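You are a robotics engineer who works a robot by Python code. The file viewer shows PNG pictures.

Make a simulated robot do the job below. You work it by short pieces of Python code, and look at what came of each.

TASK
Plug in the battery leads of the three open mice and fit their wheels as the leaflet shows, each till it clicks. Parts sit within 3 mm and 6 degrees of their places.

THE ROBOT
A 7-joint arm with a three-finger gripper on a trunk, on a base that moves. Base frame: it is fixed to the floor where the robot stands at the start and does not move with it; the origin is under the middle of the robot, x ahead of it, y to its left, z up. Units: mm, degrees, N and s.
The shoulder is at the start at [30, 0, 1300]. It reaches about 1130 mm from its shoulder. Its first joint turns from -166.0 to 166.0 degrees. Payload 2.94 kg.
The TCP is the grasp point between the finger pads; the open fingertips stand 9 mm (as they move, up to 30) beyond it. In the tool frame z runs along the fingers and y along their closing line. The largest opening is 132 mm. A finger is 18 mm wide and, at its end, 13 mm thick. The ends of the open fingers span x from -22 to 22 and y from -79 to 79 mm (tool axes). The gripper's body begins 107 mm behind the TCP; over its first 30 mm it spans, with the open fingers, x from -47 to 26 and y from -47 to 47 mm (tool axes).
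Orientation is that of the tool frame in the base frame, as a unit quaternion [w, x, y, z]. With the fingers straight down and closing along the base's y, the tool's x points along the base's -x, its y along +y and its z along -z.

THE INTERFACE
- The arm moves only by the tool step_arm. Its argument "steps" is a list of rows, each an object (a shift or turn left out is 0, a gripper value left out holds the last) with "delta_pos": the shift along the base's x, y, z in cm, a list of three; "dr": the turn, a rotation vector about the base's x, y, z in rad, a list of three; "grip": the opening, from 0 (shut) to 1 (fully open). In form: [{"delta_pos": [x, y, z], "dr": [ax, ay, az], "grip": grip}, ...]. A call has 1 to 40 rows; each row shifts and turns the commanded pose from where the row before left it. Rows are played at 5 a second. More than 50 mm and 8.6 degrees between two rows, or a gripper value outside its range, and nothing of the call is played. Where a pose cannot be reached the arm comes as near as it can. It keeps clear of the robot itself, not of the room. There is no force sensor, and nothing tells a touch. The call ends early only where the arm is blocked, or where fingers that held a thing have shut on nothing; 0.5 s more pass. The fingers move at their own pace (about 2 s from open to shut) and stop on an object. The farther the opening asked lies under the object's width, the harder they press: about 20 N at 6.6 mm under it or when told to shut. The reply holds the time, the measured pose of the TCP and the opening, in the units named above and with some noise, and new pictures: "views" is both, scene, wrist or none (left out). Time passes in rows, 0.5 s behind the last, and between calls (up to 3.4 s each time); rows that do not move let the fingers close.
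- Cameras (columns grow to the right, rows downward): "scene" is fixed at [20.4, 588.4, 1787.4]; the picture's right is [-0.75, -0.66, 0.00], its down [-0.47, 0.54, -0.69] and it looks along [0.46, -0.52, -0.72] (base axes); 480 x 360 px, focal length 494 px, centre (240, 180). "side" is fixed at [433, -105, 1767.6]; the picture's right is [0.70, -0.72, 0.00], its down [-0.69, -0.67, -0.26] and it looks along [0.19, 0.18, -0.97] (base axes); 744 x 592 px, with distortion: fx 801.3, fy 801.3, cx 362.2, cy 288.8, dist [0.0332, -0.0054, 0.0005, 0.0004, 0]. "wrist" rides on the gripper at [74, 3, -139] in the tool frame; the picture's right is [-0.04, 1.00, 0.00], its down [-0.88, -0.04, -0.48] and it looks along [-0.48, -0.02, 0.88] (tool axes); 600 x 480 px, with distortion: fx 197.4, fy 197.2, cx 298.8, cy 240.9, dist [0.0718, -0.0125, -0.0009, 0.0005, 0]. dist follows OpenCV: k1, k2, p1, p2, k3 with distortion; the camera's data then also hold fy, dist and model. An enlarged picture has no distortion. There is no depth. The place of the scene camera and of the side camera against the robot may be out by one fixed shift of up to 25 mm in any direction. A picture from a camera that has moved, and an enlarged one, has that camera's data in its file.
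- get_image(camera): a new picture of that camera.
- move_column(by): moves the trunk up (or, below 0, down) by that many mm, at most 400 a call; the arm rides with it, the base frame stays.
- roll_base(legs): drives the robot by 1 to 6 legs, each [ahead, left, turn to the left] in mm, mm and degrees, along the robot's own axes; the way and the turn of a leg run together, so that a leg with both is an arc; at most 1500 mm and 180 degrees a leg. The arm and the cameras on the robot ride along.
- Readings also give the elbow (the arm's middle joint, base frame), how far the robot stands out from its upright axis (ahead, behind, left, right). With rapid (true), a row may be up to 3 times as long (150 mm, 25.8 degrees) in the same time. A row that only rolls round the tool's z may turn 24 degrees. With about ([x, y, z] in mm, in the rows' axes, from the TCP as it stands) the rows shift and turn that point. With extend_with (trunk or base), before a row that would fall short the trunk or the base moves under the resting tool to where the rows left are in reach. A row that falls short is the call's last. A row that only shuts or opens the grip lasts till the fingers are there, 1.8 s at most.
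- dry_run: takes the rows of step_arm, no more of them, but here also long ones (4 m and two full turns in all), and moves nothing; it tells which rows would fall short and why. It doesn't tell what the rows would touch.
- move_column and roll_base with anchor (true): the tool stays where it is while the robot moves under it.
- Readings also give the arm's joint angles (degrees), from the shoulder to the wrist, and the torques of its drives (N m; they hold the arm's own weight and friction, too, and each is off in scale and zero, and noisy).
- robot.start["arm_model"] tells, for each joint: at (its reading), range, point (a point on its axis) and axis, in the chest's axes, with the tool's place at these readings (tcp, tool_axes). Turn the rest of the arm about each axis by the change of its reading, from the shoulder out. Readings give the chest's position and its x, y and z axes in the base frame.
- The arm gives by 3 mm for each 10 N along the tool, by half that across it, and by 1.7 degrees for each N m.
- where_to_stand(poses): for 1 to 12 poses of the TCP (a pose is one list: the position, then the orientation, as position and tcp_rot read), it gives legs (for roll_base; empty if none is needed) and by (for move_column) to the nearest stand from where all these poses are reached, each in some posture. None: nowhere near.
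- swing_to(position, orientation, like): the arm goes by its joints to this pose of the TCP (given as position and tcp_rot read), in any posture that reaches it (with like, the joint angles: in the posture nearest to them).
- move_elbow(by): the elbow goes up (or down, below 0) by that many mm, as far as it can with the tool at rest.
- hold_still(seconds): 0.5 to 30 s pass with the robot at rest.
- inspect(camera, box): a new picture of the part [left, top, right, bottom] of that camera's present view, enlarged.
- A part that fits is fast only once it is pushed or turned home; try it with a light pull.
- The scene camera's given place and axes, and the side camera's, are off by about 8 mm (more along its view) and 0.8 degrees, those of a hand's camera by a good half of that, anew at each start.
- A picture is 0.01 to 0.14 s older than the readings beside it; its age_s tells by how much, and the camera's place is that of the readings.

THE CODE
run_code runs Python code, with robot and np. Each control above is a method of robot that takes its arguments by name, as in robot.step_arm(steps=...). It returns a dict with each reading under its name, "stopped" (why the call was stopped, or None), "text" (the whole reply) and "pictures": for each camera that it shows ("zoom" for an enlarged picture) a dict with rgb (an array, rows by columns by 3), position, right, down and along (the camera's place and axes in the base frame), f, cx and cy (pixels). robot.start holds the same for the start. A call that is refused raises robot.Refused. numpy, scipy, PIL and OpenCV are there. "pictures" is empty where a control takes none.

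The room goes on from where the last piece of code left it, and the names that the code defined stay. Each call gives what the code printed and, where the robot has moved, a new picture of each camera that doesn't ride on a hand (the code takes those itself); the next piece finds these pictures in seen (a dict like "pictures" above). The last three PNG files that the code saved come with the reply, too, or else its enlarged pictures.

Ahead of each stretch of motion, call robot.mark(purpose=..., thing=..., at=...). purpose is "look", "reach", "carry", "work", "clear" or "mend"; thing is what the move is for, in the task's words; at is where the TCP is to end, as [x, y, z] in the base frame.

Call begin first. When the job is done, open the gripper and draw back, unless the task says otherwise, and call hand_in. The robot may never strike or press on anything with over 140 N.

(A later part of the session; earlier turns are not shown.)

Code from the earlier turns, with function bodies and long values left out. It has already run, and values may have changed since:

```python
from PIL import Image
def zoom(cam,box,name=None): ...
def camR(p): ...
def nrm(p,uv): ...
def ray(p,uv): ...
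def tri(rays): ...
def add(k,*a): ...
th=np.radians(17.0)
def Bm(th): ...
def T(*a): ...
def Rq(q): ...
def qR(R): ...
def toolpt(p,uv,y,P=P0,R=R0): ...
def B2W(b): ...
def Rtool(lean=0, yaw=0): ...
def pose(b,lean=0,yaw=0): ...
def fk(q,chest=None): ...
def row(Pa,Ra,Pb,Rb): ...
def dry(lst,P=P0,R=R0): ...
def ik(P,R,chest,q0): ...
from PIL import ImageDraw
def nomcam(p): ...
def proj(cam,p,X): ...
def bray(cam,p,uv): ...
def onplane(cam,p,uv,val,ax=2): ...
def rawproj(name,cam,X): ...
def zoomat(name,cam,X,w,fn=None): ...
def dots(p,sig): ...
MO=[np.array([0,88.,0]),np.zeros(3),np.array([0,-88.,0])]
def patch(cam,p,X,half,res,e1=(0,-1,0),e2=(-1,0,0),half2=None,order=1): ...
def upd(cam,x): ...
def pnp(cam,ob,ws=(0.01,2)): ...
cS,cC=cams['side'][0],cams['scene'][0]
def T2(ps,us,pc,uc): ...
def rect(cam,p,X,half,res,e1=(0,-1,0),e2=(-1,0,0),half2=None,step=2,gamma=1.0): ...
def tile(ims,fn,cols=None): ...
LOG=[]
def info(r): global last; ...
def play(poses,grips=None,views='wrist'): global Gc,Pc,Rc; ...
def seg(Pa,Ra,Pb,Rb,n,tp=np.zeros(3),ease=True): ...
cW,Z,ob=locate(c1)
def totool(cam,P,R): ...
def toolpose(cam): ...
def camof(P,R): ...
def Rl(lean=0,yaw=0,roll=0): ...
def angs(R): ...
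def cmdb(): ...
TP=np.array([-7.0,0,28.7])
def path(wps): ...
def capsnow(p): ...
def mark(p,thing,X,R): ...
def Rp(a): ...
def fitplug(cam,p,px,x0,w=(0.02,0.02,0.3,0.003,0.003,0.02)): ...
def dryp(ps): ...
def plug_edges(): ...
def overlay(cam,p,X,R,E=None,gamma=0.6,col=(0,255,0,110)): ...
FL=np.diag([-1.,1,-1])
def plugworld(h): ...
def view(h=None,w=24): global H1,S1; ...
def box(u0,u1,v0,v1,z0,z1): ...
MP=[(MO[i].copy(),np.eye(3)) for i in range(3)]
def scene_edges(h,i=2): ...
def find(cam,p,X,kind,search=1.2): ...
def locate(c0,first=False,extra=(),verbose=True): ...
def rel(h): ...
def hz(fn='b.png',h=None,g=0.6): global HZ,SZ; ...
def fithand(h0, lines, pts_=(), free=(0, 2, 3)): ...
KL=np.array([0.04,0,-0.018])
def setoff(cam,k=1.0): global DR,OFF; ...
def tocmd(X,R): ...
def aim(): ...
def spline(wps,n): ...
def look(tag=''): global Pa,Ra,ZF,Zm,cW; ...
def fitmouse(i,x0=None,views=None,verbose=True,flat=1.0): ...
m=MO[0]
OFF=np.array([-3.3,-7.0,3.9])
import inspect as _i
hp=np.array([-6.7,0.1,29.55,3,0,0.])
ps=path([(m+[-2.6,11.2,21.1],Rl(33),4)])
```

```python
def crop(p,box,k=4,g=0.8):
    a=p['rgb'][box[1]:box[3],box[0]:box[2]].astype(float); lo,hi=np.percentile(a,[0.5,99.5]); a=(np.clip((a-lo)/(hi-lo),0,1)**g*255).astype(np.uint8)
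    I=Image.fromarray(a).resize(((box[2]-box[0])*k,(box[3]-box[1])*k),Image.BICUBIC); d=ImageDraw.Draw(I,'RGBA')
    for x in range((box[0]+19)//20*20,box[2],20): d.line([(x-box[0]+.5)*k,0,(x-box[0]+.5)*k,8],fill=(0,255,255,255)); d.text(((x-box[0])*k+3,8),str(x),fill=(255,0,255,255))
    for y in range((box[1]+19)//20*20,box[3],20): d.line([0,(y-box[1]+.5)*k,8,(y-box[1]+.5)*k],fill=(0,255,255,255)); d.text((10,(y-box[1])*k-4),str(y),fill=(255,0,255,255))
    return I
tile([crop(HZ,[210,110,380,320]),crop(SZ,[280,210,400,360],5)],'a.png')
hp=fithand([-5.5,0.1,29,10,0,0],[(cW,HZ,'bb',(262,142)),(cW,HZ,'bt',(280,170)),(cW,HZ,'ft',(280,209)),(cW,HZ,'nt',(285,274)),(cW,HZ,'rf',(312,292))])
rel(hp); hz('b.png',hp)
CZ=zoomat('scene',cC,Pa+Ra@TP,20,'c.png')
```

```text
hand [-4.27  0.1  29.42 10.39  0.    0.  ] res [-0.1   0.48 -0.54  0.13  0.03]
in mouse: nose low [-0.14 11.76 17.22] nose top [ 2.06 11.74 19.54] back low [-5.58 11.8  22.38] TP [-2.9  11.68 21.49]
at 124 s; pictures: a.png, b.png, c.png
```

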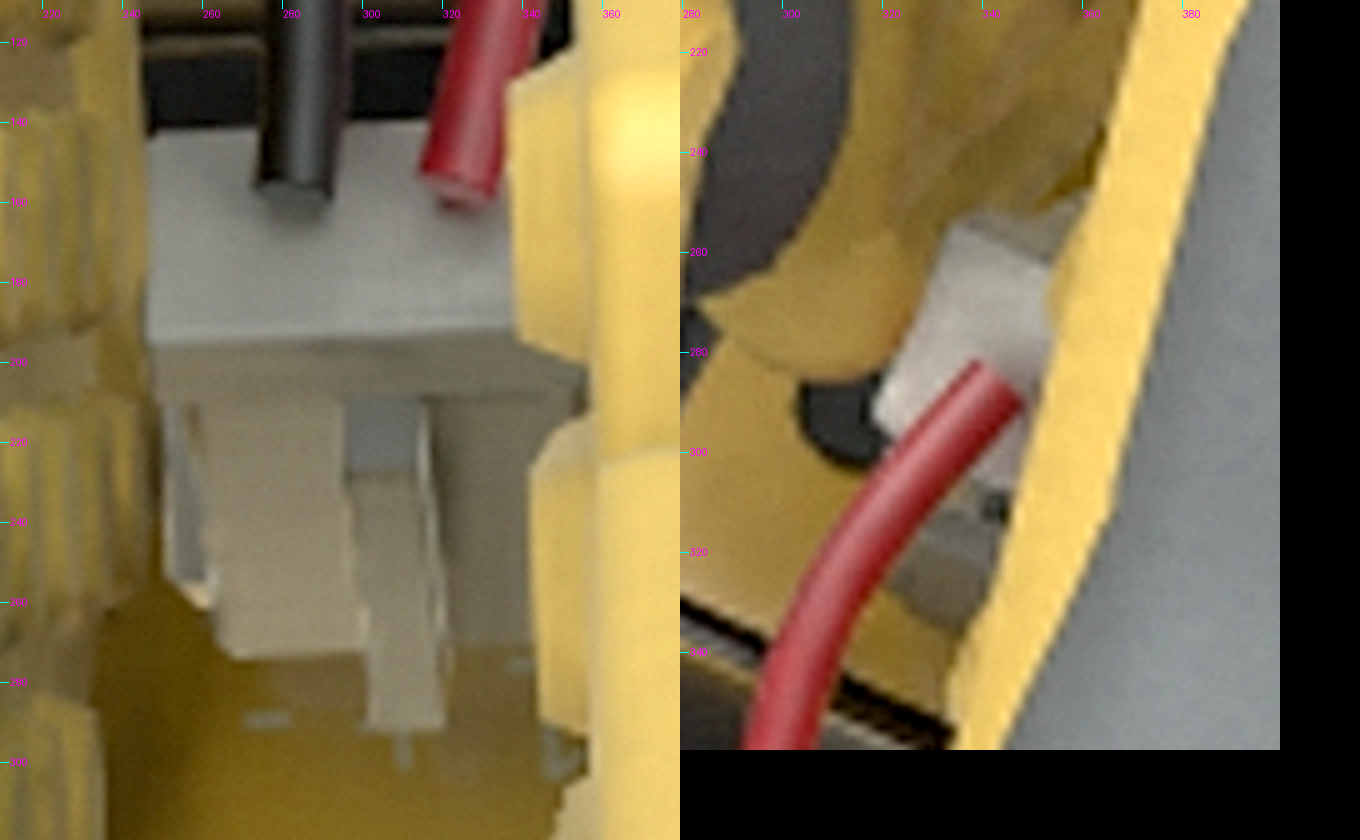

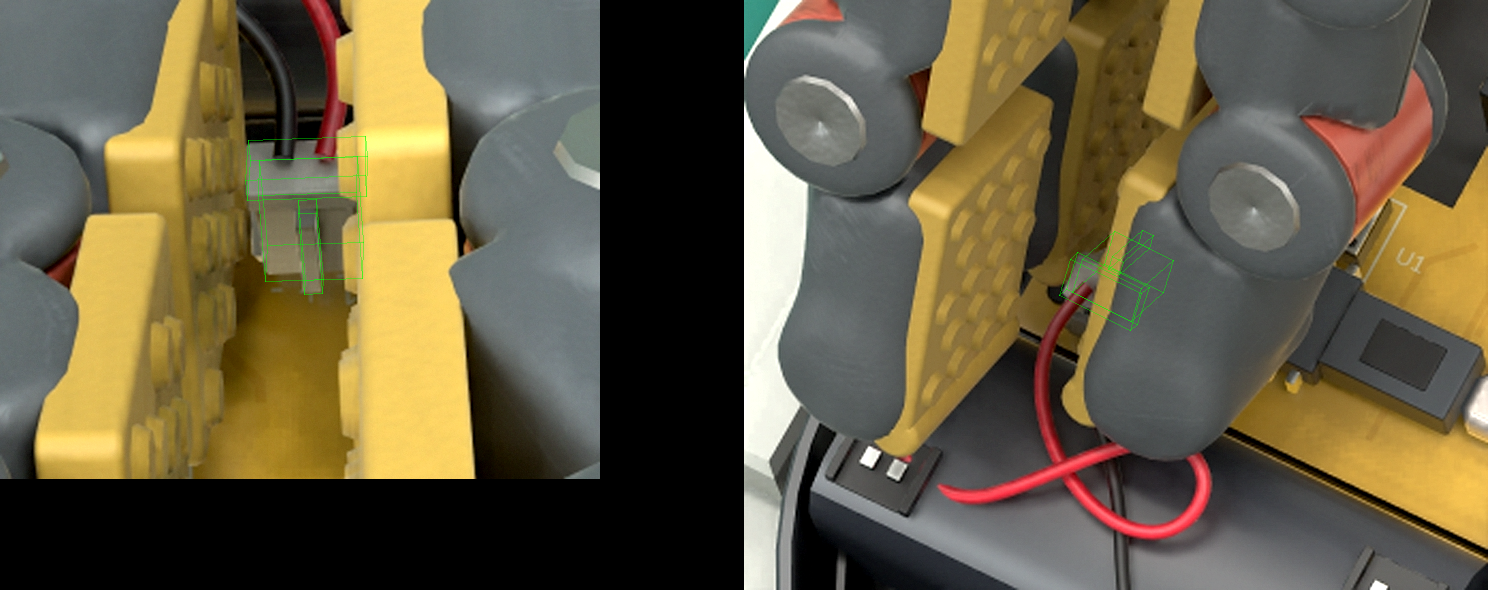

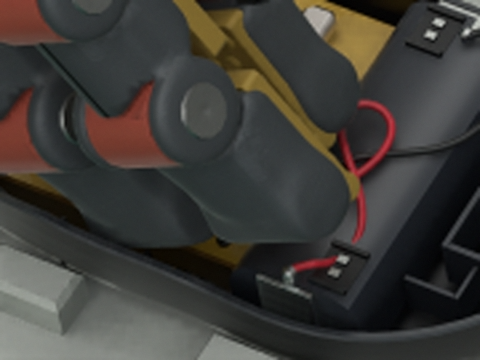

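```python
hp=fithand([-4.2,0.1,29,25,0,0],[(cW,HZ,'bb',(262,142)),(cW,HZ,'bt',(280,194)),(cW,HZ,'ft',(280,209.5)),(cW,HZ,'nt',(285,273)),(cW,HZ,'rf',(311,291.5)),(cW,HZ,'rr',(305,228)),(cS,SZ,'bt',(338,254)),(cS,SZ,'bb',(320,294))])
rel(hp); hz('b.png',hp)
```

```text
hand [-4.36  0.1  28.96 21.46  0.    0.  ] res [ 0.18 -0.03  0.04 -0.05 -0.05 -0.12 -0.08  0.1 ]
in mouse: nose low [-0.9  11.77 16.6 ] nose top [ 1.7  11.74 18.46] back low [-5.25 11.8  22.71] TP [-2.9  11.68 21.49]
at 124 s; pictures: b.png
```

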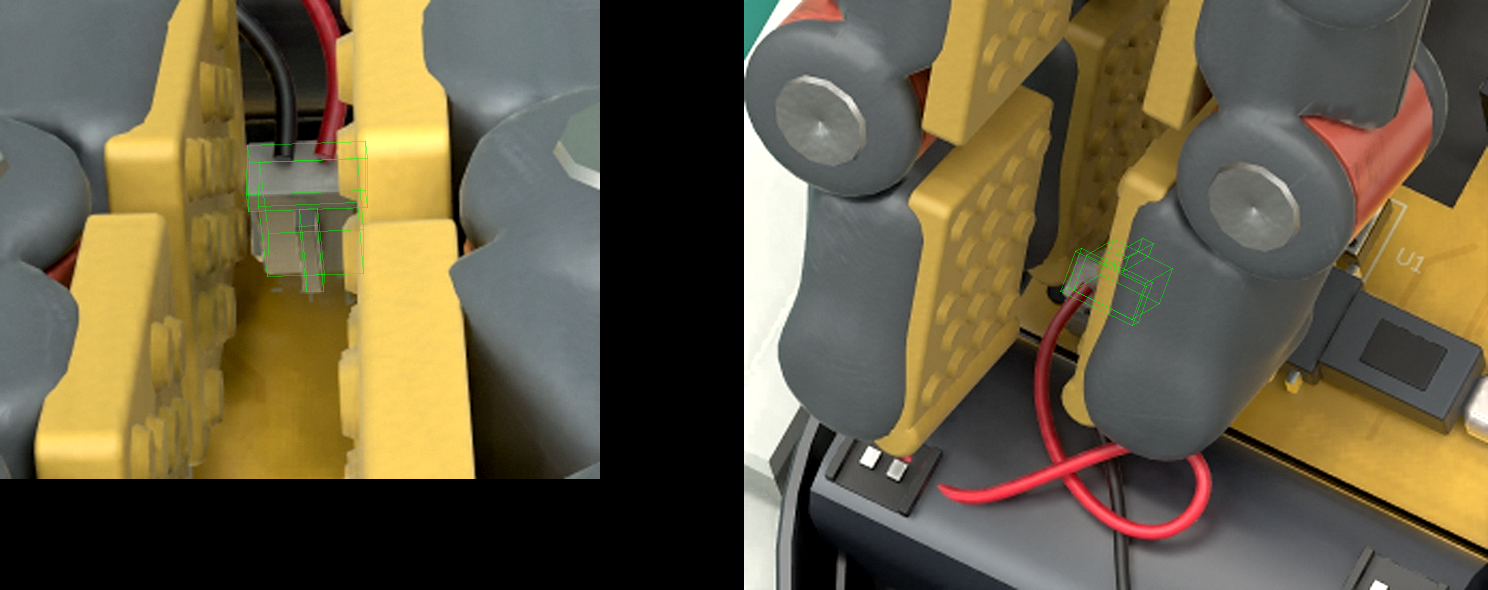

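```python
ps=path([(m+[-1.0,11.35,21.5],Rl(33),3)])
play(ps,views='none')
look('L'); fitmouse(0)
hz('b.png',hp)
tile([crop(HZ,[210,110,380,320]),crop(SZ,[280,210,400,360],5)],'a.png')
```

```text
t 124.6 stop None pos [620.1, 225.1, 848.5] cmd [620.6 225.4 845.3] w 6.3 dR [-0.21 -0.04  0.13] q [-20.2, 58.9, 12.2, 56.6, 1.5, 84.7, 2.5] tq [-4.39, -38.5, -25.89, -11.86, 0.46, 0.85, 0.06]
L n 25 tip [-1.83 11.45 21.68] ang [ 0.11 32.99  0.07] dev [-0.83  0.1   0.18] dang [ 0.11 -0.01  0.07] caps [ 15.85  -1.3    0.88 -15.7   -1.4    0.8 ]
mouse 0 [8 2 3] shift [ 0.78 -0.28 -0.09] rot [0.08 0.02 0.19] rms 0.036 hub [28.75 10.39 20.71] sock [-1.9  11.69 17.53]
at 125 s; pictures: scene, side, b.png, a.png
```

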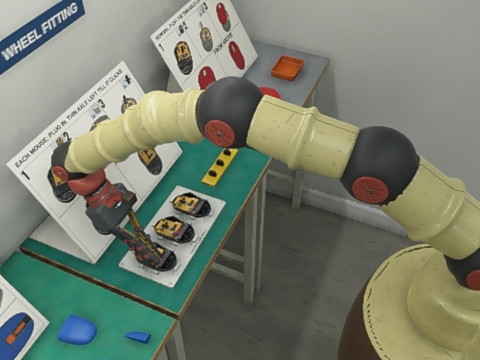

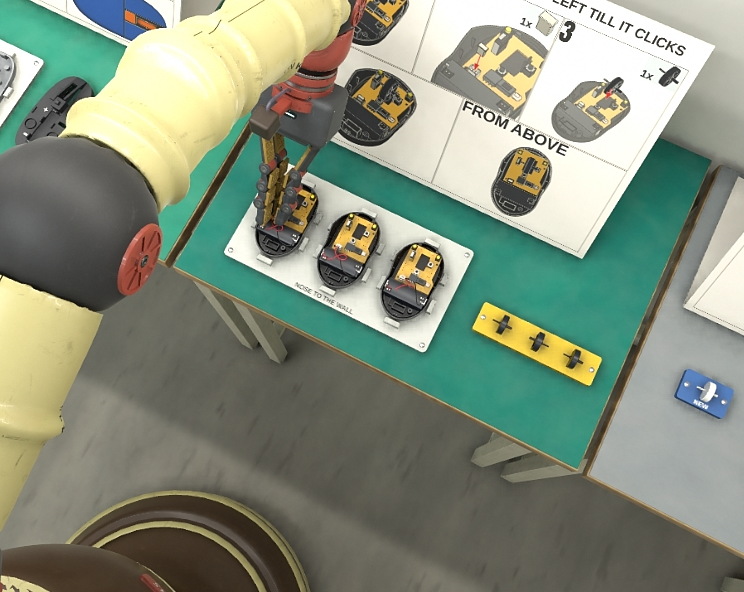

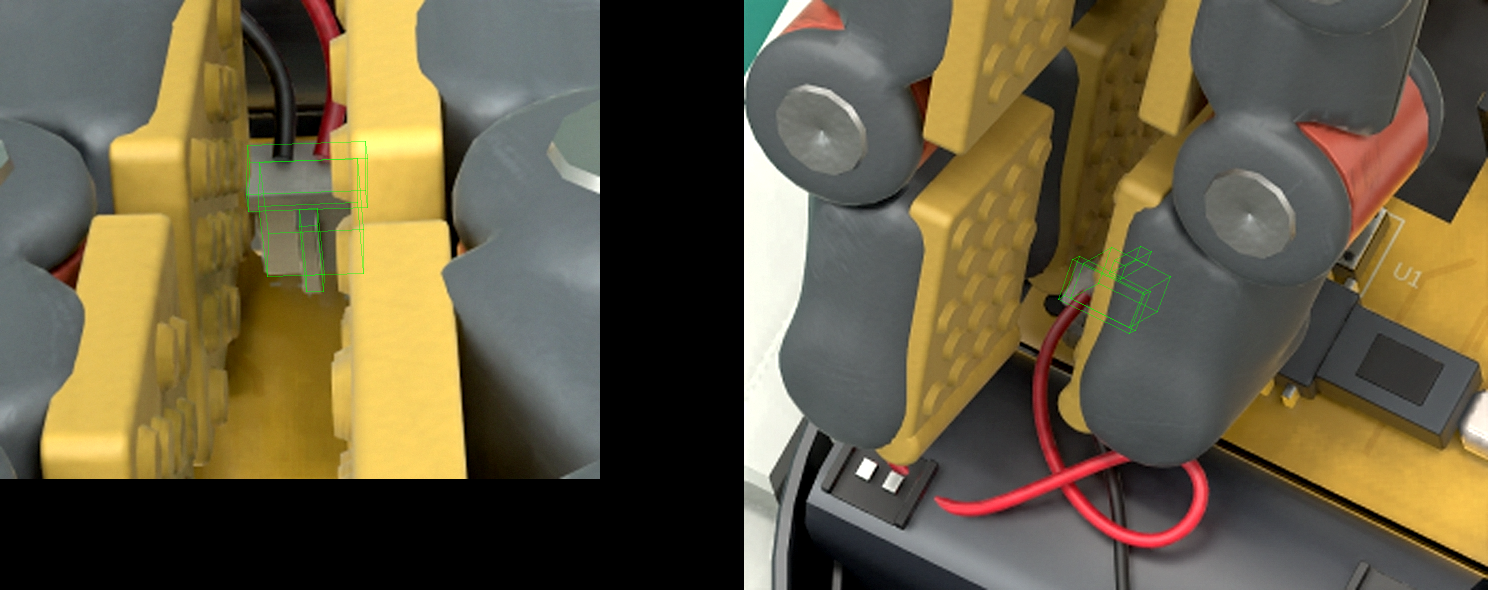

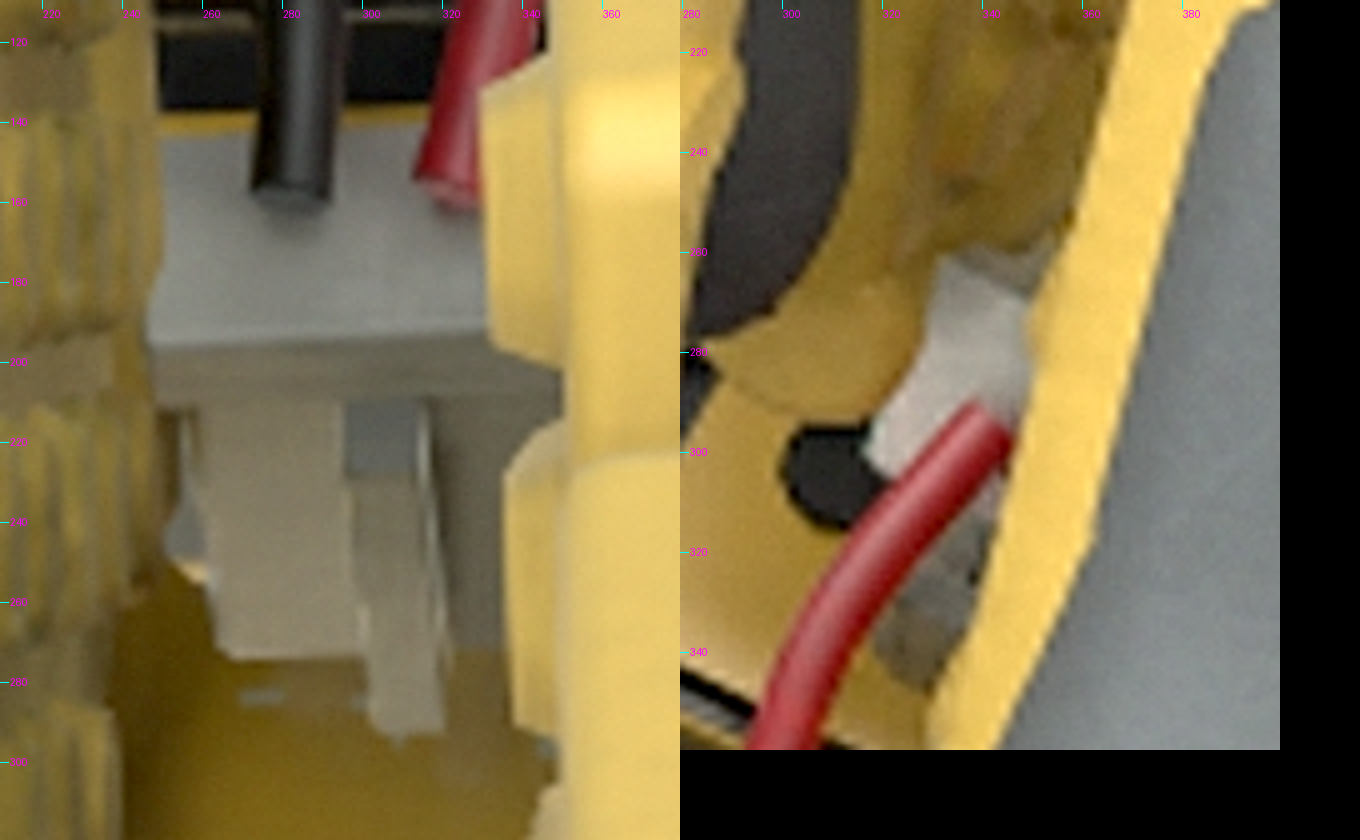

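```python
rel(hp)
ps=path([(m+[-0.9,11.45,20.7],Rl(33),3)])
play(ps,views='none')
look('L'); fitmouse(0)
hz('b.png',hp); rel(hp)
tile([crop(HZ,[210,110,380,320]),crop(SZ,[280,210,400,360],5)],'a.png')
```

```text
in mouse: nose low [-0.57 11.86 16.87] nose top [ 2.03 11.85 18.73] back low [-4.93 11.87 22.97] TP [-2.58 11.76 21.75]
t 125.3 stop None pos [619.8, 224.3, 848.1] cmd [620.7 225.5 844.5] w 6.3 dR [-0.13  0.19  0.09] q [-20.2, 59.2, 12.1, 56.4, 1.5, 85.0, 2.5] tq [-4.37, -37.71, -25.95, -12.34, 0.56, 0.19, -0.01]
L n 25 tip [-1.7  11.68 21.78] ang [ 0.11 33.11  0.08] dev [-0.8   0.23  1.08] dang [0.11 0.11 0.08] caps [ 15.85  -1.3    0.87 -15.7   -1.4    0.8 ]
mouse 0 [8 2 3] shift [ 0.81 -0.18 -0.15] rot [0.05 0.   0.08] rms 0.036 hub [28.79 10.44 20.66] sock [-1.86 11.8  17.46]
in mouse: nose low [-0.49 12.   17.03] nose top [ 2.12 12.   18.89] back low [-4.84 11.99 23.14] TP [-2.49 11.89 21.92]
at 125 s; pictures: scene, side, b.png, a.png
```

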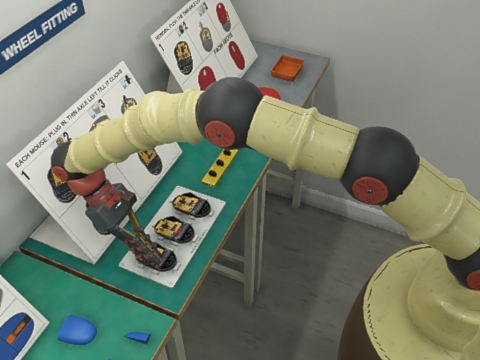

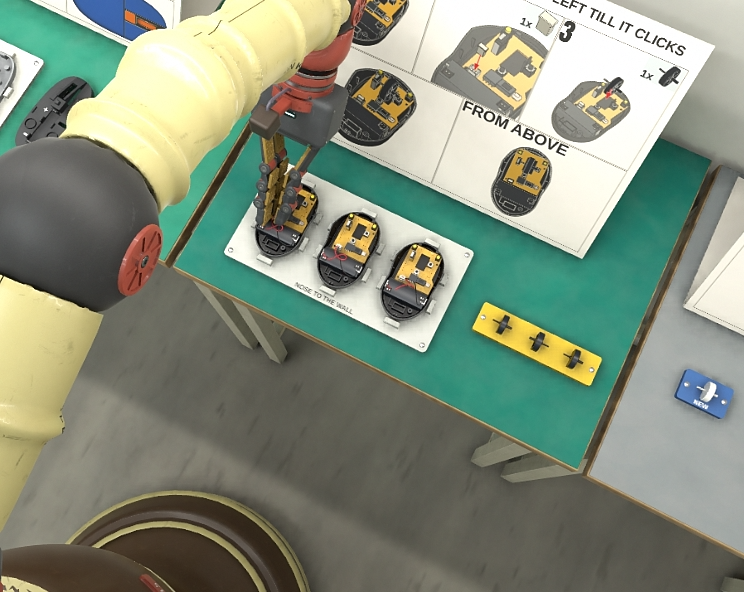

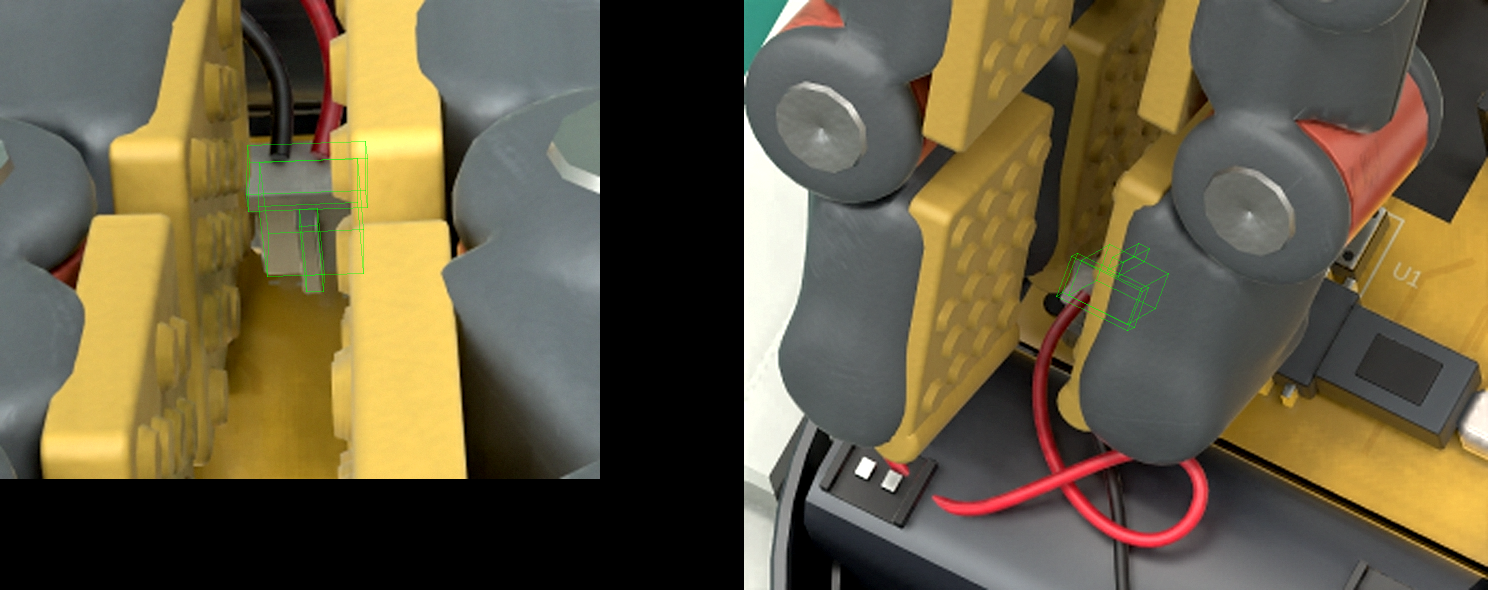

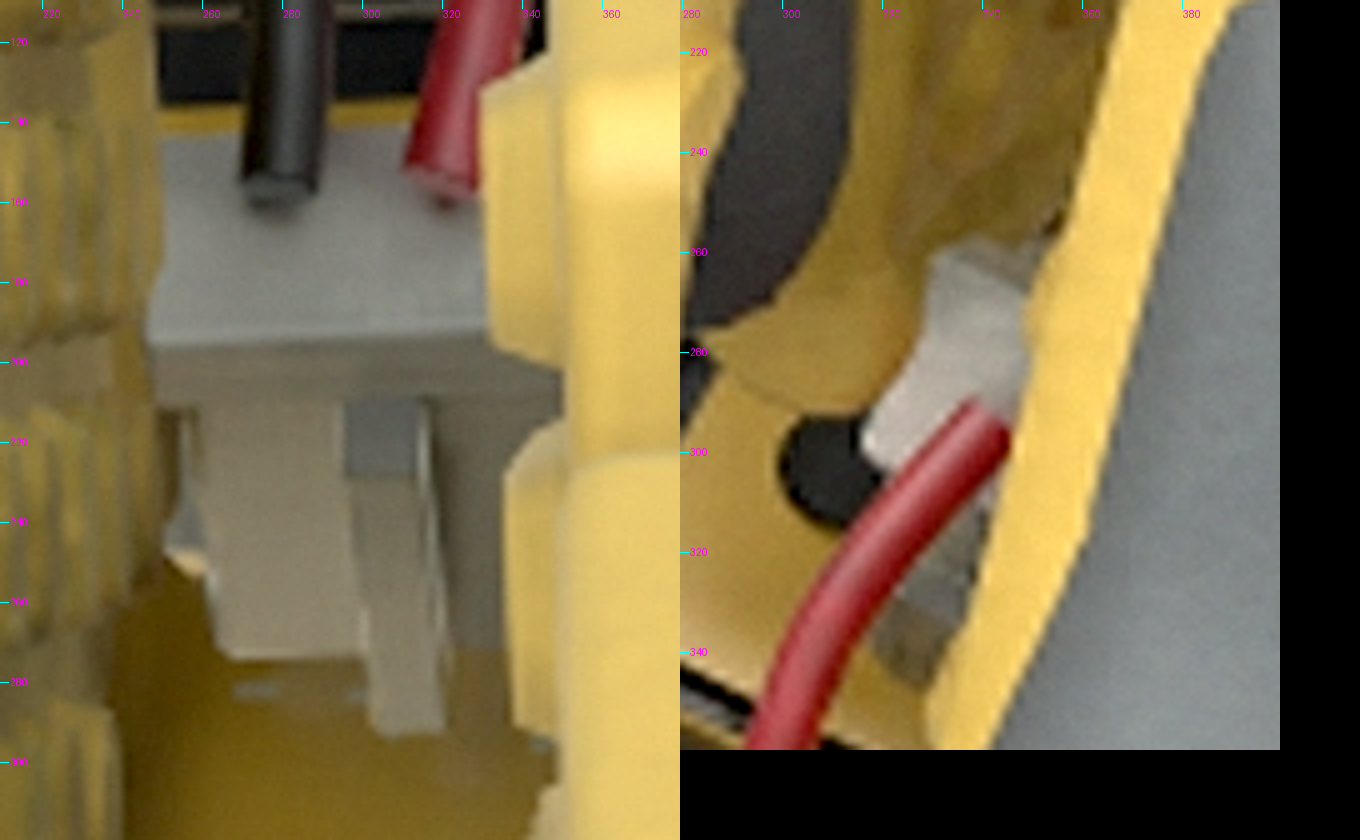

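```python
for i,L in enumerate(LOG):
    P,R=toolpose(L['cam']); T=P+R@TP
    k=int(np.argmin([abs(T[1]-x[1]) for x in MO]))
    r=L['r']
    Pb=W2B(L['P']) if 'W2B' in globals() else None
    Rb=Bm(th)@L['R']
    print(i,L['tag'],k,'t',r.get('time',r.get('t')),'TP',T-MO[k],'lean',angs(R)[1].round(1),'cmd',Pb+Rb@TP+OFF+KL*angs(Rb)[1]-MO[k],'caps',capsnow(L['ZF'])[:,0])
print(LOG[-1]['r'].keys())
```

```text
Traceback (most recent call last):
  File "code116", line 7, in <module>
    print(i,L['tag'],k,'t',r.get('time',r.get('t')),'TP',T-MO[k],'lean',angs(R)[1].round(1),'cmd',Pb+Rb@TP+OFF+KL*angs(Rb)[1]-MO[k],'caps',capsnow(L['ZF'])[:,0])
            ~^^^^^^^
KeyError: 'tag'
at 125 s; pictures: none, as the robot has not moved
```

```python
for i,L in enumerate(LOG):
  try:
    P,R=toolpose(L['cam']); T=P+R@TP
    k=int(np.argmin([abs(T[1]-x[1]) for x in MO]))
    r=L['r']
    Pb=W2B(L['P'])
    Rb=Bm(th)@L['R']
    print(i,L.get('tag'),k,'TP',T-MO[k],'lean',angs(R)[1].round(1),'cmd',Pb+Rb@TP+OFF+KL*angs(Rb)[1]-MO[k],'caps',capsnow(L['ZF'])[:,0])
  except Exception as e: print(i,repr(e))
print(LOG[-1]['r'].keys())
```

```text
0 NameError("name 'W2B' is not defined")
1 NameError("name 'W2B' is not defined")
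2 NameError("name 'W2B' is not defined")
3 NameError("name 'W2B' is not defined")
4 NameError("name 'W2B' is not defined")
5 NameError("name 'W2B' is not defined")
6 NameError("name 'W2B' is not defined")
7 NameError("name 'W2B' is not defined")
8 NameError("name 'W2B' is not defined")
9 NameError("name 'W2B' is not defined")
10 NameError("name 'W2B' is not defined")
11 NameError("name 'W2B' is not defined")
12 NameError("name 'W2B' is not defined")
13 NameError("name 'W2B' is not defined")
14 NameError("name 'W2B' is not defined")
15 NameError("name 'W2B' is not defined")
16 NameError("name 'W2B' is not defined")
17 NameError("name 'W2B' is not defined")
18 NameError("name 'W2B' is not defined")
19 NameError("name 'W2B' is not defined")
20 NameError("name 'W2B' is not defined")
21 NameError("name 'W2B' is not defined")
22 NameError("name 'W2B' is not defined")
23 NameError("name 'W2B' is not defined")
24 NameError("name 'W2B' is not defined")
25 NameError("name 'W2B' is not defined")
26 NameError("name 'W2B' is not defined")
27 NameError("name 'W2B' is not defined")
28 NameError("name 'W2B' is not defined")
29 NameError("name 'W2B' is not defined")
30 NameError("name 'W2B' is not defined")
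31 NameError("name 'W2B' is not defined")
32 NameError("name 'W2B' is not defined")
33 NameError("name 'W2B' is not defined")
34 NameError("name 'W2B' is not defined")
35 NameError("name 'W2B' is not defined")
36 NameError("name 'W2B' is not defined")
37 NameError("name 'W2B' is not defined")
38 NameError("name 'W2B' is not defined")
39 NameError("name 'W2B' is not defined")
40 NameError("name 'W2B' is not defined")
41 NameError("name 'W2B' is not defined")
42 NameError("name 'W2B' is not defined")
43 NameError("name 'W2B' is not defined")
44 NameError("name 'W2B' is not defined")
45 NameError("name 'W2B' is not defined")
46 NameError("name 'W2B' is not defined")
47 NameError("name 'W2B' is not defined")
48 NameError("name 'W2B' is not defined")
49 NameError("name 'W2B' is not defined")
50 NameError("name 'W2B' is not defined")
51 NameError("name 'W2B' is not defined")
52 NameError("name 'W2B' is not defined")
53 NameError("name 'W2B' is not defined")
54 NameError("name 'W2B' is not defined")
55 NameError("name 'W2B' is not defined")
56 NameError("name 'W2B' is not defined")
57 NameError("name 'W2B' is not defined")
58 NameError("name 'W2B' is not defined")
59 NameError("name 'W2B' is not defined")
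60 NameError("name 'W2B' is not defined")
61 NameError("name 'W2B' is not defined")
62 NameError("name 'W2B' is not defined")
63 NameError("name 'W2B' is not defined")
64 NameError("name 'W2B' is not defined")
65 NameError("name 'W2B' is not defined")
66 NameError("name 'W2B' is not defined")
67 NameError("name 'W2B' is not defined")
68 NameError("name 'W2B' is not defined")
69 NameError("name 'W2B' is not defined")
70 NameError("name 'W2B' is not defined")
71 NameError("name 'W2B' is not defined")
72 NameError("name 'W2B' is not defined")
73 NameError("name 'W2B' is not defined")
74 NameError("name 'W2B' is not defined")
75 NameError("name 'W2B' is not defined")
dict_keys(['stopped', 'text', 't', 'position', 'tcp_rot', 'width', 'joint angles', 'joint torques', 'elbow', "joints allow a turn about the tool's z of", 'trunk travel left (down, up)', 'robot x, y, heading', 'stands out', 'chest position', 'chest axes'])
at 125 s; pictures: none, as the robot has not moved
```

```python
W2B=lambda P: Bm(th)@(np.array(P)-B2W(np.zeros(3)))
for i,L in enumerate(LOG):
  if i<8: continue
  try:
    P,R=toolpose(L['cam']); T=P+R@TP
    k=int(np.argmin([abs(T[1]-x[1]) for x in MO]))
    r=L['r']
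    Pb=W2B(L['P'])
    Rb=Bm(th)@L['R']
    if angs(R)[1]>10: print(i,k,r['t'],'TP',T-MO[k],'lean',angs(R)[1].round(1),'cmd',Pb+Rb@TP+OFF+KL*angs(Rb)[1]-MO[k],'caps',capsnow(L['ZF'])[:,0],r['width'])
  except Exception as e: print(i,repr(e))
```

```text
12 2 26.3 TP [13.33 -6.9  24.93] lean 33.1 cmd [14.12 -7.73 27.42] caps [ 15.9  -15.85] 6.4
13 2 27.6 TP [18.64 -8.33 25.66] lean 32.9 cmd [18.69 -8.62 28.19] caps [ 14.05 -15.85] 6.4
14 2 29.7 TP [ 9.4  12.21 33.37] lean 30.4 cmd [10.1  12.57 35.47] caps [ 16.05 -15.85] 6.4
15 2 30.8 TP [12.46 13.18 25.75] lean 29.9 cmd [13.19 13.36 27.71] caps [ 16.1  -15.95] 6.4
16 2 32.0 TP [15.77 13.24 25.41] lean 30.0 cmd [17.29 13.36 28.11] caps [ 16.2 -15.9] 6.4
17 2 34.0 TP [-7.11 12.1  25.52] lean 29.6 cmd [-6.81 12.76 27.61] caps [ 16.05 -15.95] 6.4
18 2 35.0 TP [-9.3  12.76 22.09] lean 30.1 cmd [-8.59 12.36 24.08] caps [ 16.05 -16.  ] 6.4
19 2 36.1 TP [-5.5  12.28 22.48] lean 30.1 cmd [-4.39 12.26 23.98] caps [ 16.05 -15.95] 6.4
20 2 37.1 TP [-6.41 12.09 21.47] lean 30.1 cmd [-5.69 12.26 22.98] caps [ 16.05 -15.95] 6.4
21 2 37.9 TP [-6.4  11.96 21.31] lean 30.3 cmd [-3.99 12.16 22.98] caps [ 16.05 -15.95] 6.4
22 2 38.9 TP [-4.55 11.83 21.79] lean 30.5 cmd [-1.49 12.16 23.08] caps [ 16.15 -16.05] 6.4
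23 2 39.9 TP [-1.19 12.21 22.08] lean 30.6 cmd [ 0.11 12.16 22.48] caps [ 16.05 -15.95] 6.4
24 2 39.9 TP [-1.02 12.3  22.01] lean 30.2 cmd [ 0.11 12.16 22.48] caps [ 16.05 -15.95] 6.4
25 2 45.4 TP [-3.96 12.08 20.34] lean 30.1 cmd [-3.59 12.06 22.48] caps [ 16.1 -15.9] 6.4
26 2 46.6 TP [-2.86 12.26 20.26] lean 25.3 cmd [-0.39 12.06 22.27] caps [ 16.1 -16. ] 6.4
27 2 47.5 TP [-0.46 12.23 20.54] lean 25.0 cmd [ 1.81 12.06 21.97] caps [ 16.2  -16.05] 6.4
28 2 48.8 TP [-1.34 12.56 19.18] lean 25.0 cmd [-0.39 12.06 20.57] caps [ 16.05 -15.95] 6.4
29 2 50.3 TP [-0.33 11.9  24.94] lean 20.8 cmd [ 0.25 11.86 27.24] caps [ 18.05 -17.8 ] 9.9
30 2 52.3 TP [-0.25 13.06 19.79] lean 20.0 cmd [ 0.11 12.86 17.26] caps [ 13.1 -12.2] 0.0
31 2 53.0 TP [ 0.12 13.03 19.37] lean 20.0 cmd [-0.09 12.86 13.26] caps [ 13.15 -12.2 ] 0.0
32 2 54.5 TP [-2.09 12.97 24.19] lean 20.1 cmd [-0.69 12.66 25.76] caps [ 18.05 -17.75] 9.9
33 2 56.9 TP [-1.53 12.42 20.94] lean 22.1 cmd [-1.21 12.16 23.42] caps [ 16.05 -15.8 ] 5.9
34 2 59.2 TP [-2.62 12.   19.25] lean 26.0 cmd [-1.65 11.46 20.75] caps [ 16.3  -16.15] 6.4
35 2 60.3 TP [-2.73 11.7  20.83] lean 26.0 cmd [-1.65 11.66 23.15] caps [ 16.3  -16.15] 6.4
36 2 63.1 TP [-2.57 12.25 39.36] lean 22.1 cmd [-2.01 11.86 40.22] caps [ 18.2  -18.05] 10.2
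48 1 82.9 TP [-7.69 11.78 26.38] lean 32.4 cmd [-8.2  11.57 26.91] caps [ 16.2  -16.05] 6.4
49 1 84.6 TP [-6.03 11.77 21.15] lean 33.3 cmd [-5.3  11.19 21.23] caps [ 16.25 -16.1 ] 6.4
50 1 85.7 TP [-4.53 11.41 21.01] lean 33.6 cmd [-3.1  11.09 21.43] caps [ 16.25 -16.05] 6.4
51 1 87.1 TP [-1.22 11.23 21.45] lean 33.6 cmd [-1.5  11.09 22.23] caps [ 16.3  -16.05] 6.4
52 1 88.8 TP [-3.95 11.48 20.08] lean 29.4 cmd [-3.9  11.19 20.33] caps [ 16.25 -16.1 ] 6.4
53 1 89.9 TP [-0.67 11.66 19.72] lean 27.6 cmd [ 0.4  11.19 20.13] caps [ 16.3  -16.15] 6.4
54 1 91.0 TP [ 0.82 11.57 19.25] lean 26.6 cmd [-0.2  11.19 19.43] caps [ 16.25 -16.1 ] 6.4
55 1 92.4 TP [ 0.39 10.69 25.68] lean 21.4 cmd [ 0.3  11.29 26.53] caps [ 17.4  -17.15] 8.7
56 1 94.7 TP [-0.05 11.73 19.15] lean 20.4 cmd [-1.2  11.69 12.03] caps [ 13.6  -12.25] 0.0
57 1 97.9 TP [-1.63 11.47 19.11] lean 26.3 cmd [-2.   10.99 19.23] caps [ 16.35 -16.2 ] 6.1
58 1 98.7 TP [-2.21 11.19 19.85] lean 26.4 cmd [-2.   11.19 21.43] caps [ 16.35 -16.2 ] 6.1
59 1 101.0 TP [-2.6  11.32 36.82] lean 22.4 cmd [-2.5  11.59 37.53] caps [ 18.2  -18.05] 10.4
71 0 120.1 TP [-8.42 11.28 26.4 ] lean 32.9 cmd [-8.42 11.28 26.4 ] caps [ 16.2  -16.05] 6.3
72 0 122.0 TP [-6.4  11.97 20.92] lean 33.3 cmd [-4.8  11.75 20.6 ] caps [ 16.25 -16.  ] 6.3
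73 0 123.9 TP [-2.21 11.06 21.39] lean 33.1 cmd [-2.6 11.2 21.1] caps [ 16.15 -15.95] 6.3
74 0 124.6 TP [-1.83 11.45 21.68] lean 33.0 cmd [-1.   11.35 21.5 ] caps [ 15.85 -15.7 ] 6.3
75 0 125.3 TP [-1.7  11.68 21.78] lean 33.1 cmd [-0.9  11.45 20.7 ] caps [ 15.85 -15.7 ] 6.3
at 125 s; pictures: none, as the robot has not moved
```

```python
def mcam(cam,i):
    # camera expressed in mouse i frame
    Pm,Rm=MP[i]; return (Rm.T@(cam[0]-Pm),cam[1]@Rm)+tuple(cam[2:])
print(len(cW),len(cS))
def stz(p):
    a=p['rgb'].astype(float); lo,hi=np.percentile(a,[1,99]); q=dict(p); q['rgb']=np.clip((a-lo)/(hi-lo)*255,0,255).astype(np.uint8); return q
S2=zoomat('side',cS,MO[1]+[-2.6,12,17],30)
tile([rect(mcam(cW,0),stz(HZ),[-2,12,17.6],7,0.025,step=1),rect(mcam(cS,0),stz(SZ),[-2,12,17.6],7,0.025,step=1),rect(mcam(cS,1),S2,[-2,12,17.6],7,0.025,step=1)],'a.png',3)
```

```text
2 2
at 125 s; pictures: a.png
```

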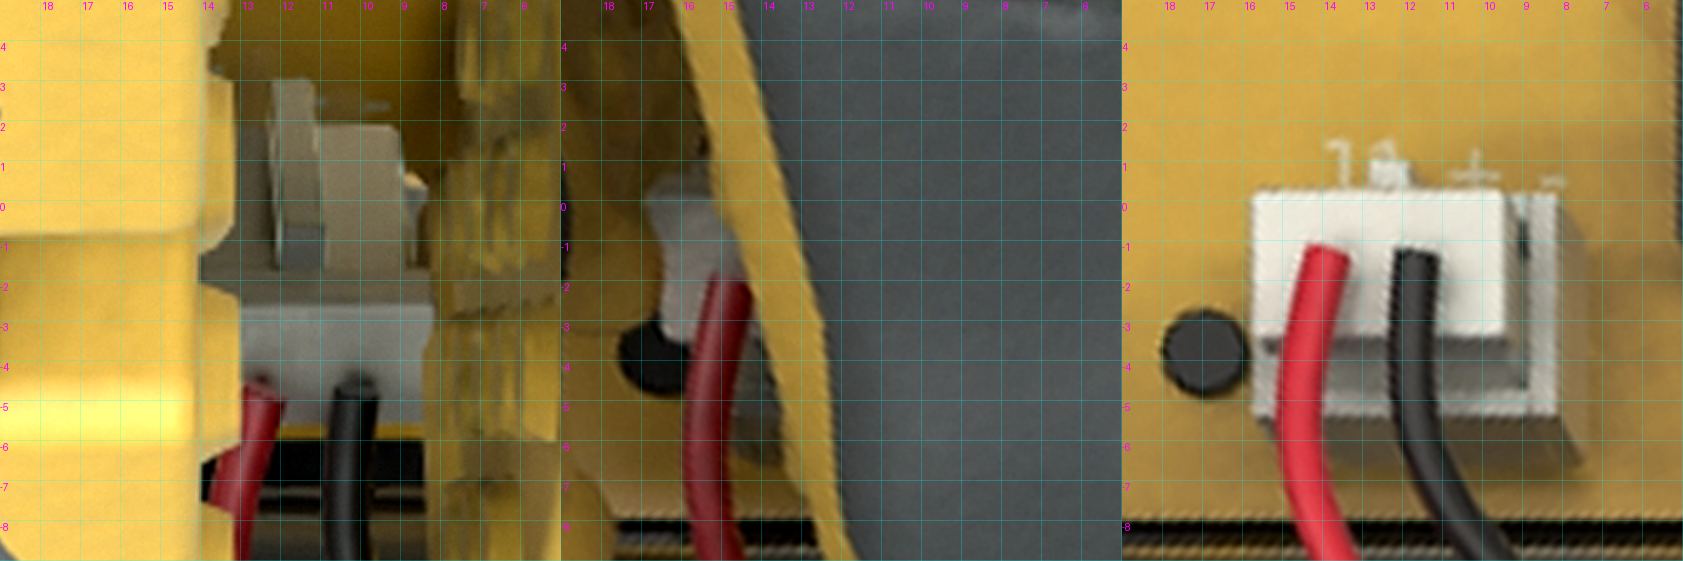

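```python
ps=path([(m+[-4.3,11.6,21.4],Rl(33),3),(m+[-4.3,11.6,19.9],Rl(32.5),3)])
play(ps,views='none')
look('L'); fitmouse(0)
hz('b.png',hp); rel(hp)
tile([rect(mcam(cW,0),stz(HZ),[-3,12,17.6],8,0.025,step=1),rect(mcam(cS,0),stz(SZ),[-3,12,17.6],8,0.025,step=1)],'a.png',2)
```

```text
t 126.6 stop None pos [616.5, 224.5, 847.0] cmd [617.2 224.6 843.8] w 6.3 dR [0.06 0.1  0.13] q [-20.1, 58.0, 12.8, 57.7, 1.6, 83.5, 2.4] tq [-3.7, -37.51, -24.52, -10.87, 0.57, 0.86, -0.04]
L n 25 tip [-4.44 11.68 20.72] ang [ 0.25 32.52  0.07] dev [-0.14  0.08  0.82] dang [0.25 0.02 0.07] caps [ 15.85  -1.3    0.85 -15.7   -1.4    0.78]
mouse 0 [7 2 3] shift [ 0.54 -0.28 -0.12] rot [ 0.19 -0.03  0.23] rms 0.045 hub [28.49 10.36 20.73] sock [-2.16 11.65 17.52]
in mouse: nose low [-2.88 12.15 15.94] nose top [-0.29 12.14 17.82] back low [-7.29 12.15 22.01] TP [-4.93 12.04 20.8 ]
at 127 s; pictures: scene, side, b.png, a.png
```

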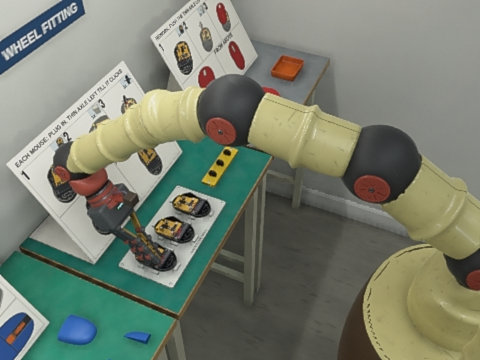

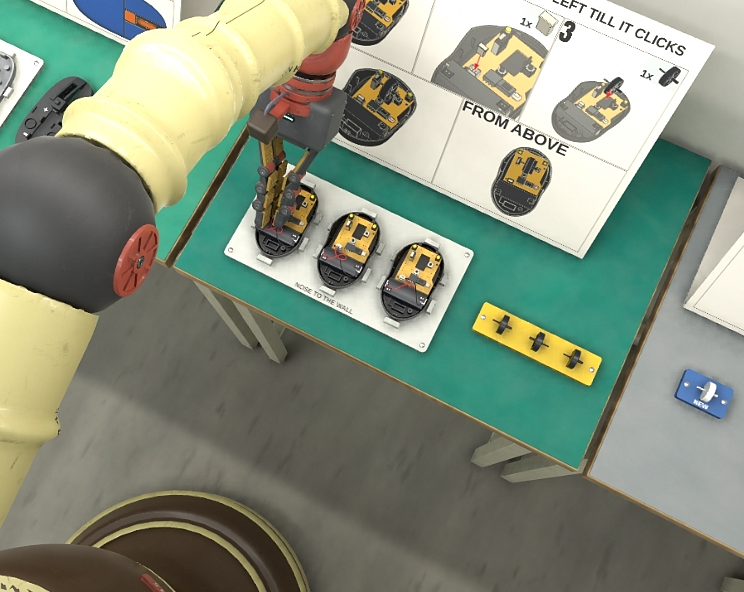

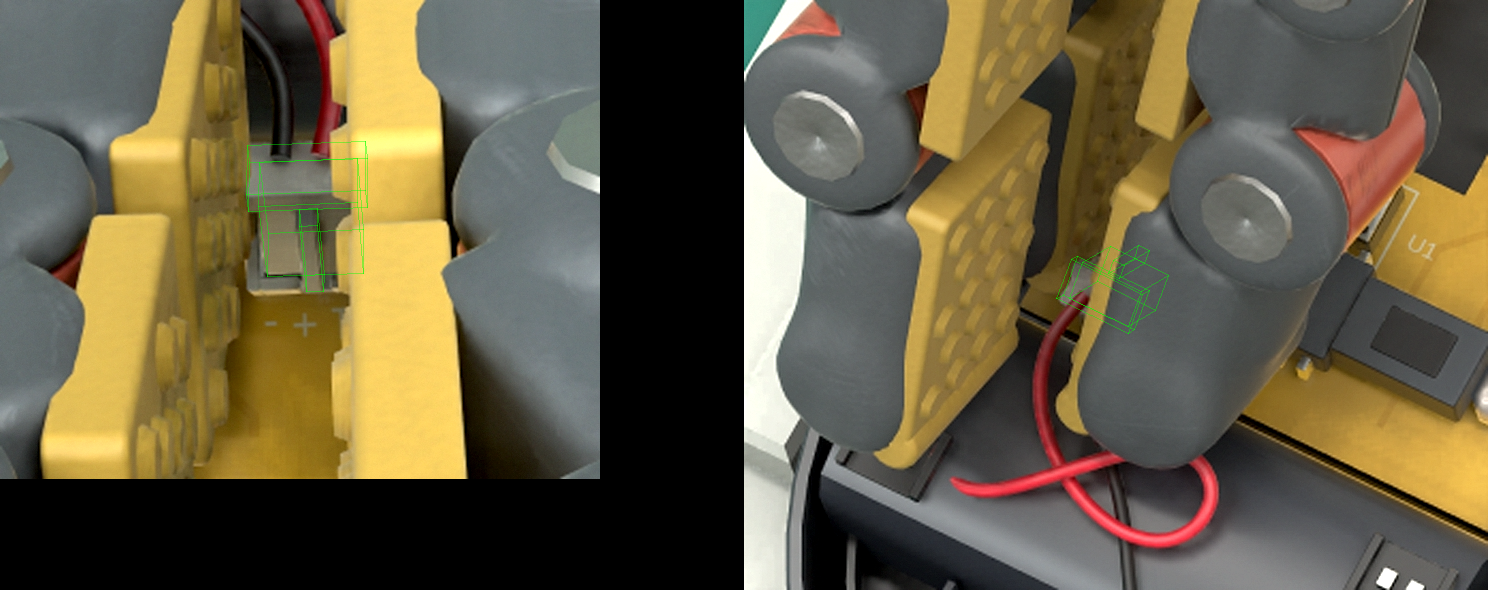

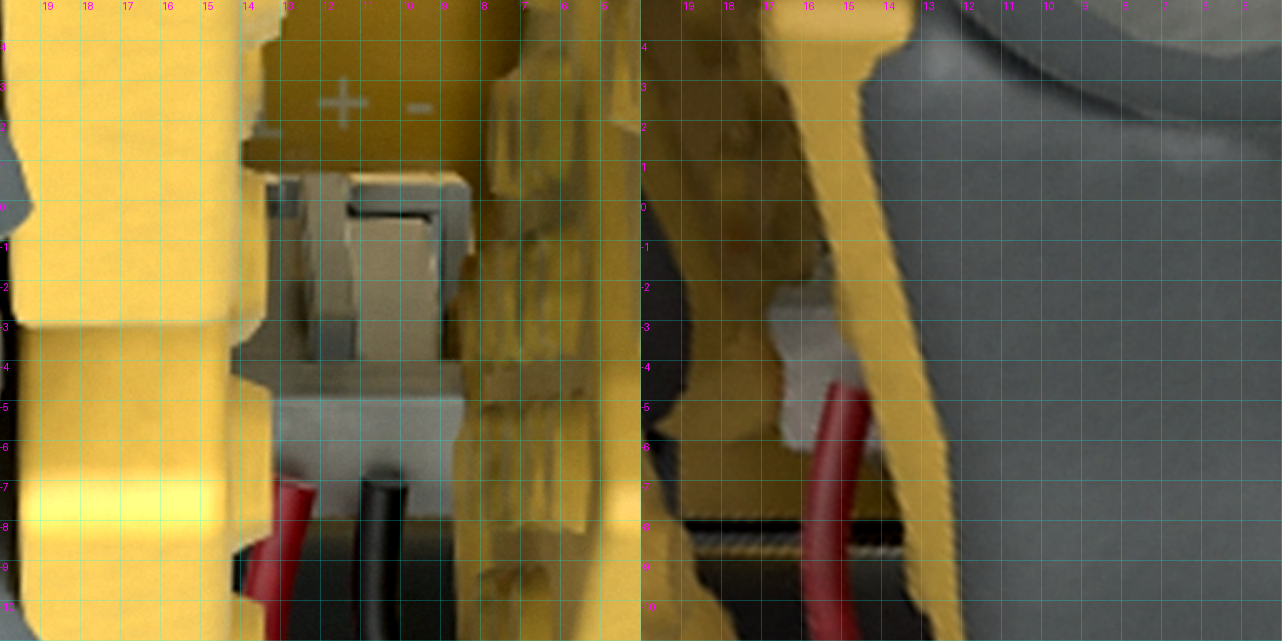

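```python
ps=path([(m+[-3.8,11.6,18.7],Rl(31.5),4)])
play(ps,views='none')
look('L'); fitmouse(0)
hz('b.png',hp); rel(hp)
tile([rect(mcam(cW,0),stz(HZ),[-3,12,17.6],8,0.025,step=1),rect(mcam(cS,0),stz(SZ),[-3,12,17.6],8,0.025,step=1)],'a.png',2)
```

```text
t 127.5 stop None pos [616.5, 224.5, 846.6] cmd [617.2 224.6 842.7] w 6.3 dR [0.07 0.04 0.21] q [-20.2, 57.3, 13.1, 58.4, 1.6, 82.2, 2.4] tq [-3.54, -35.43, -23.69, -10.84, 0.3, 0.07, -0.01]
L n 25 tip [-3.88 11.51 20.11] ang [ 0.2  31.51  0.07] dev [-0.08 -0.09  1.41] dang [0.2  0.01 0.07] caps [ 15.85  -1.3    0.89 -15.7   -1.4    0.77]
mouse 0 [7 2 3] shift [ 0.67 -0.84 -0.11] rot [-0.1   0.    0.19] rms 0.131 hub [28.63  9.89 20.68] sock [-2.02 11.18 17.47]
in mouse: nose low [-2.38 12.45 15.41] nose top [ 0.18 12.43 17.34] back low [-6.89 12.43 21.4 ] TP [-4.51 12.33 20.24]
at 131 s; pictures: scene, side, b.png, a.png
```

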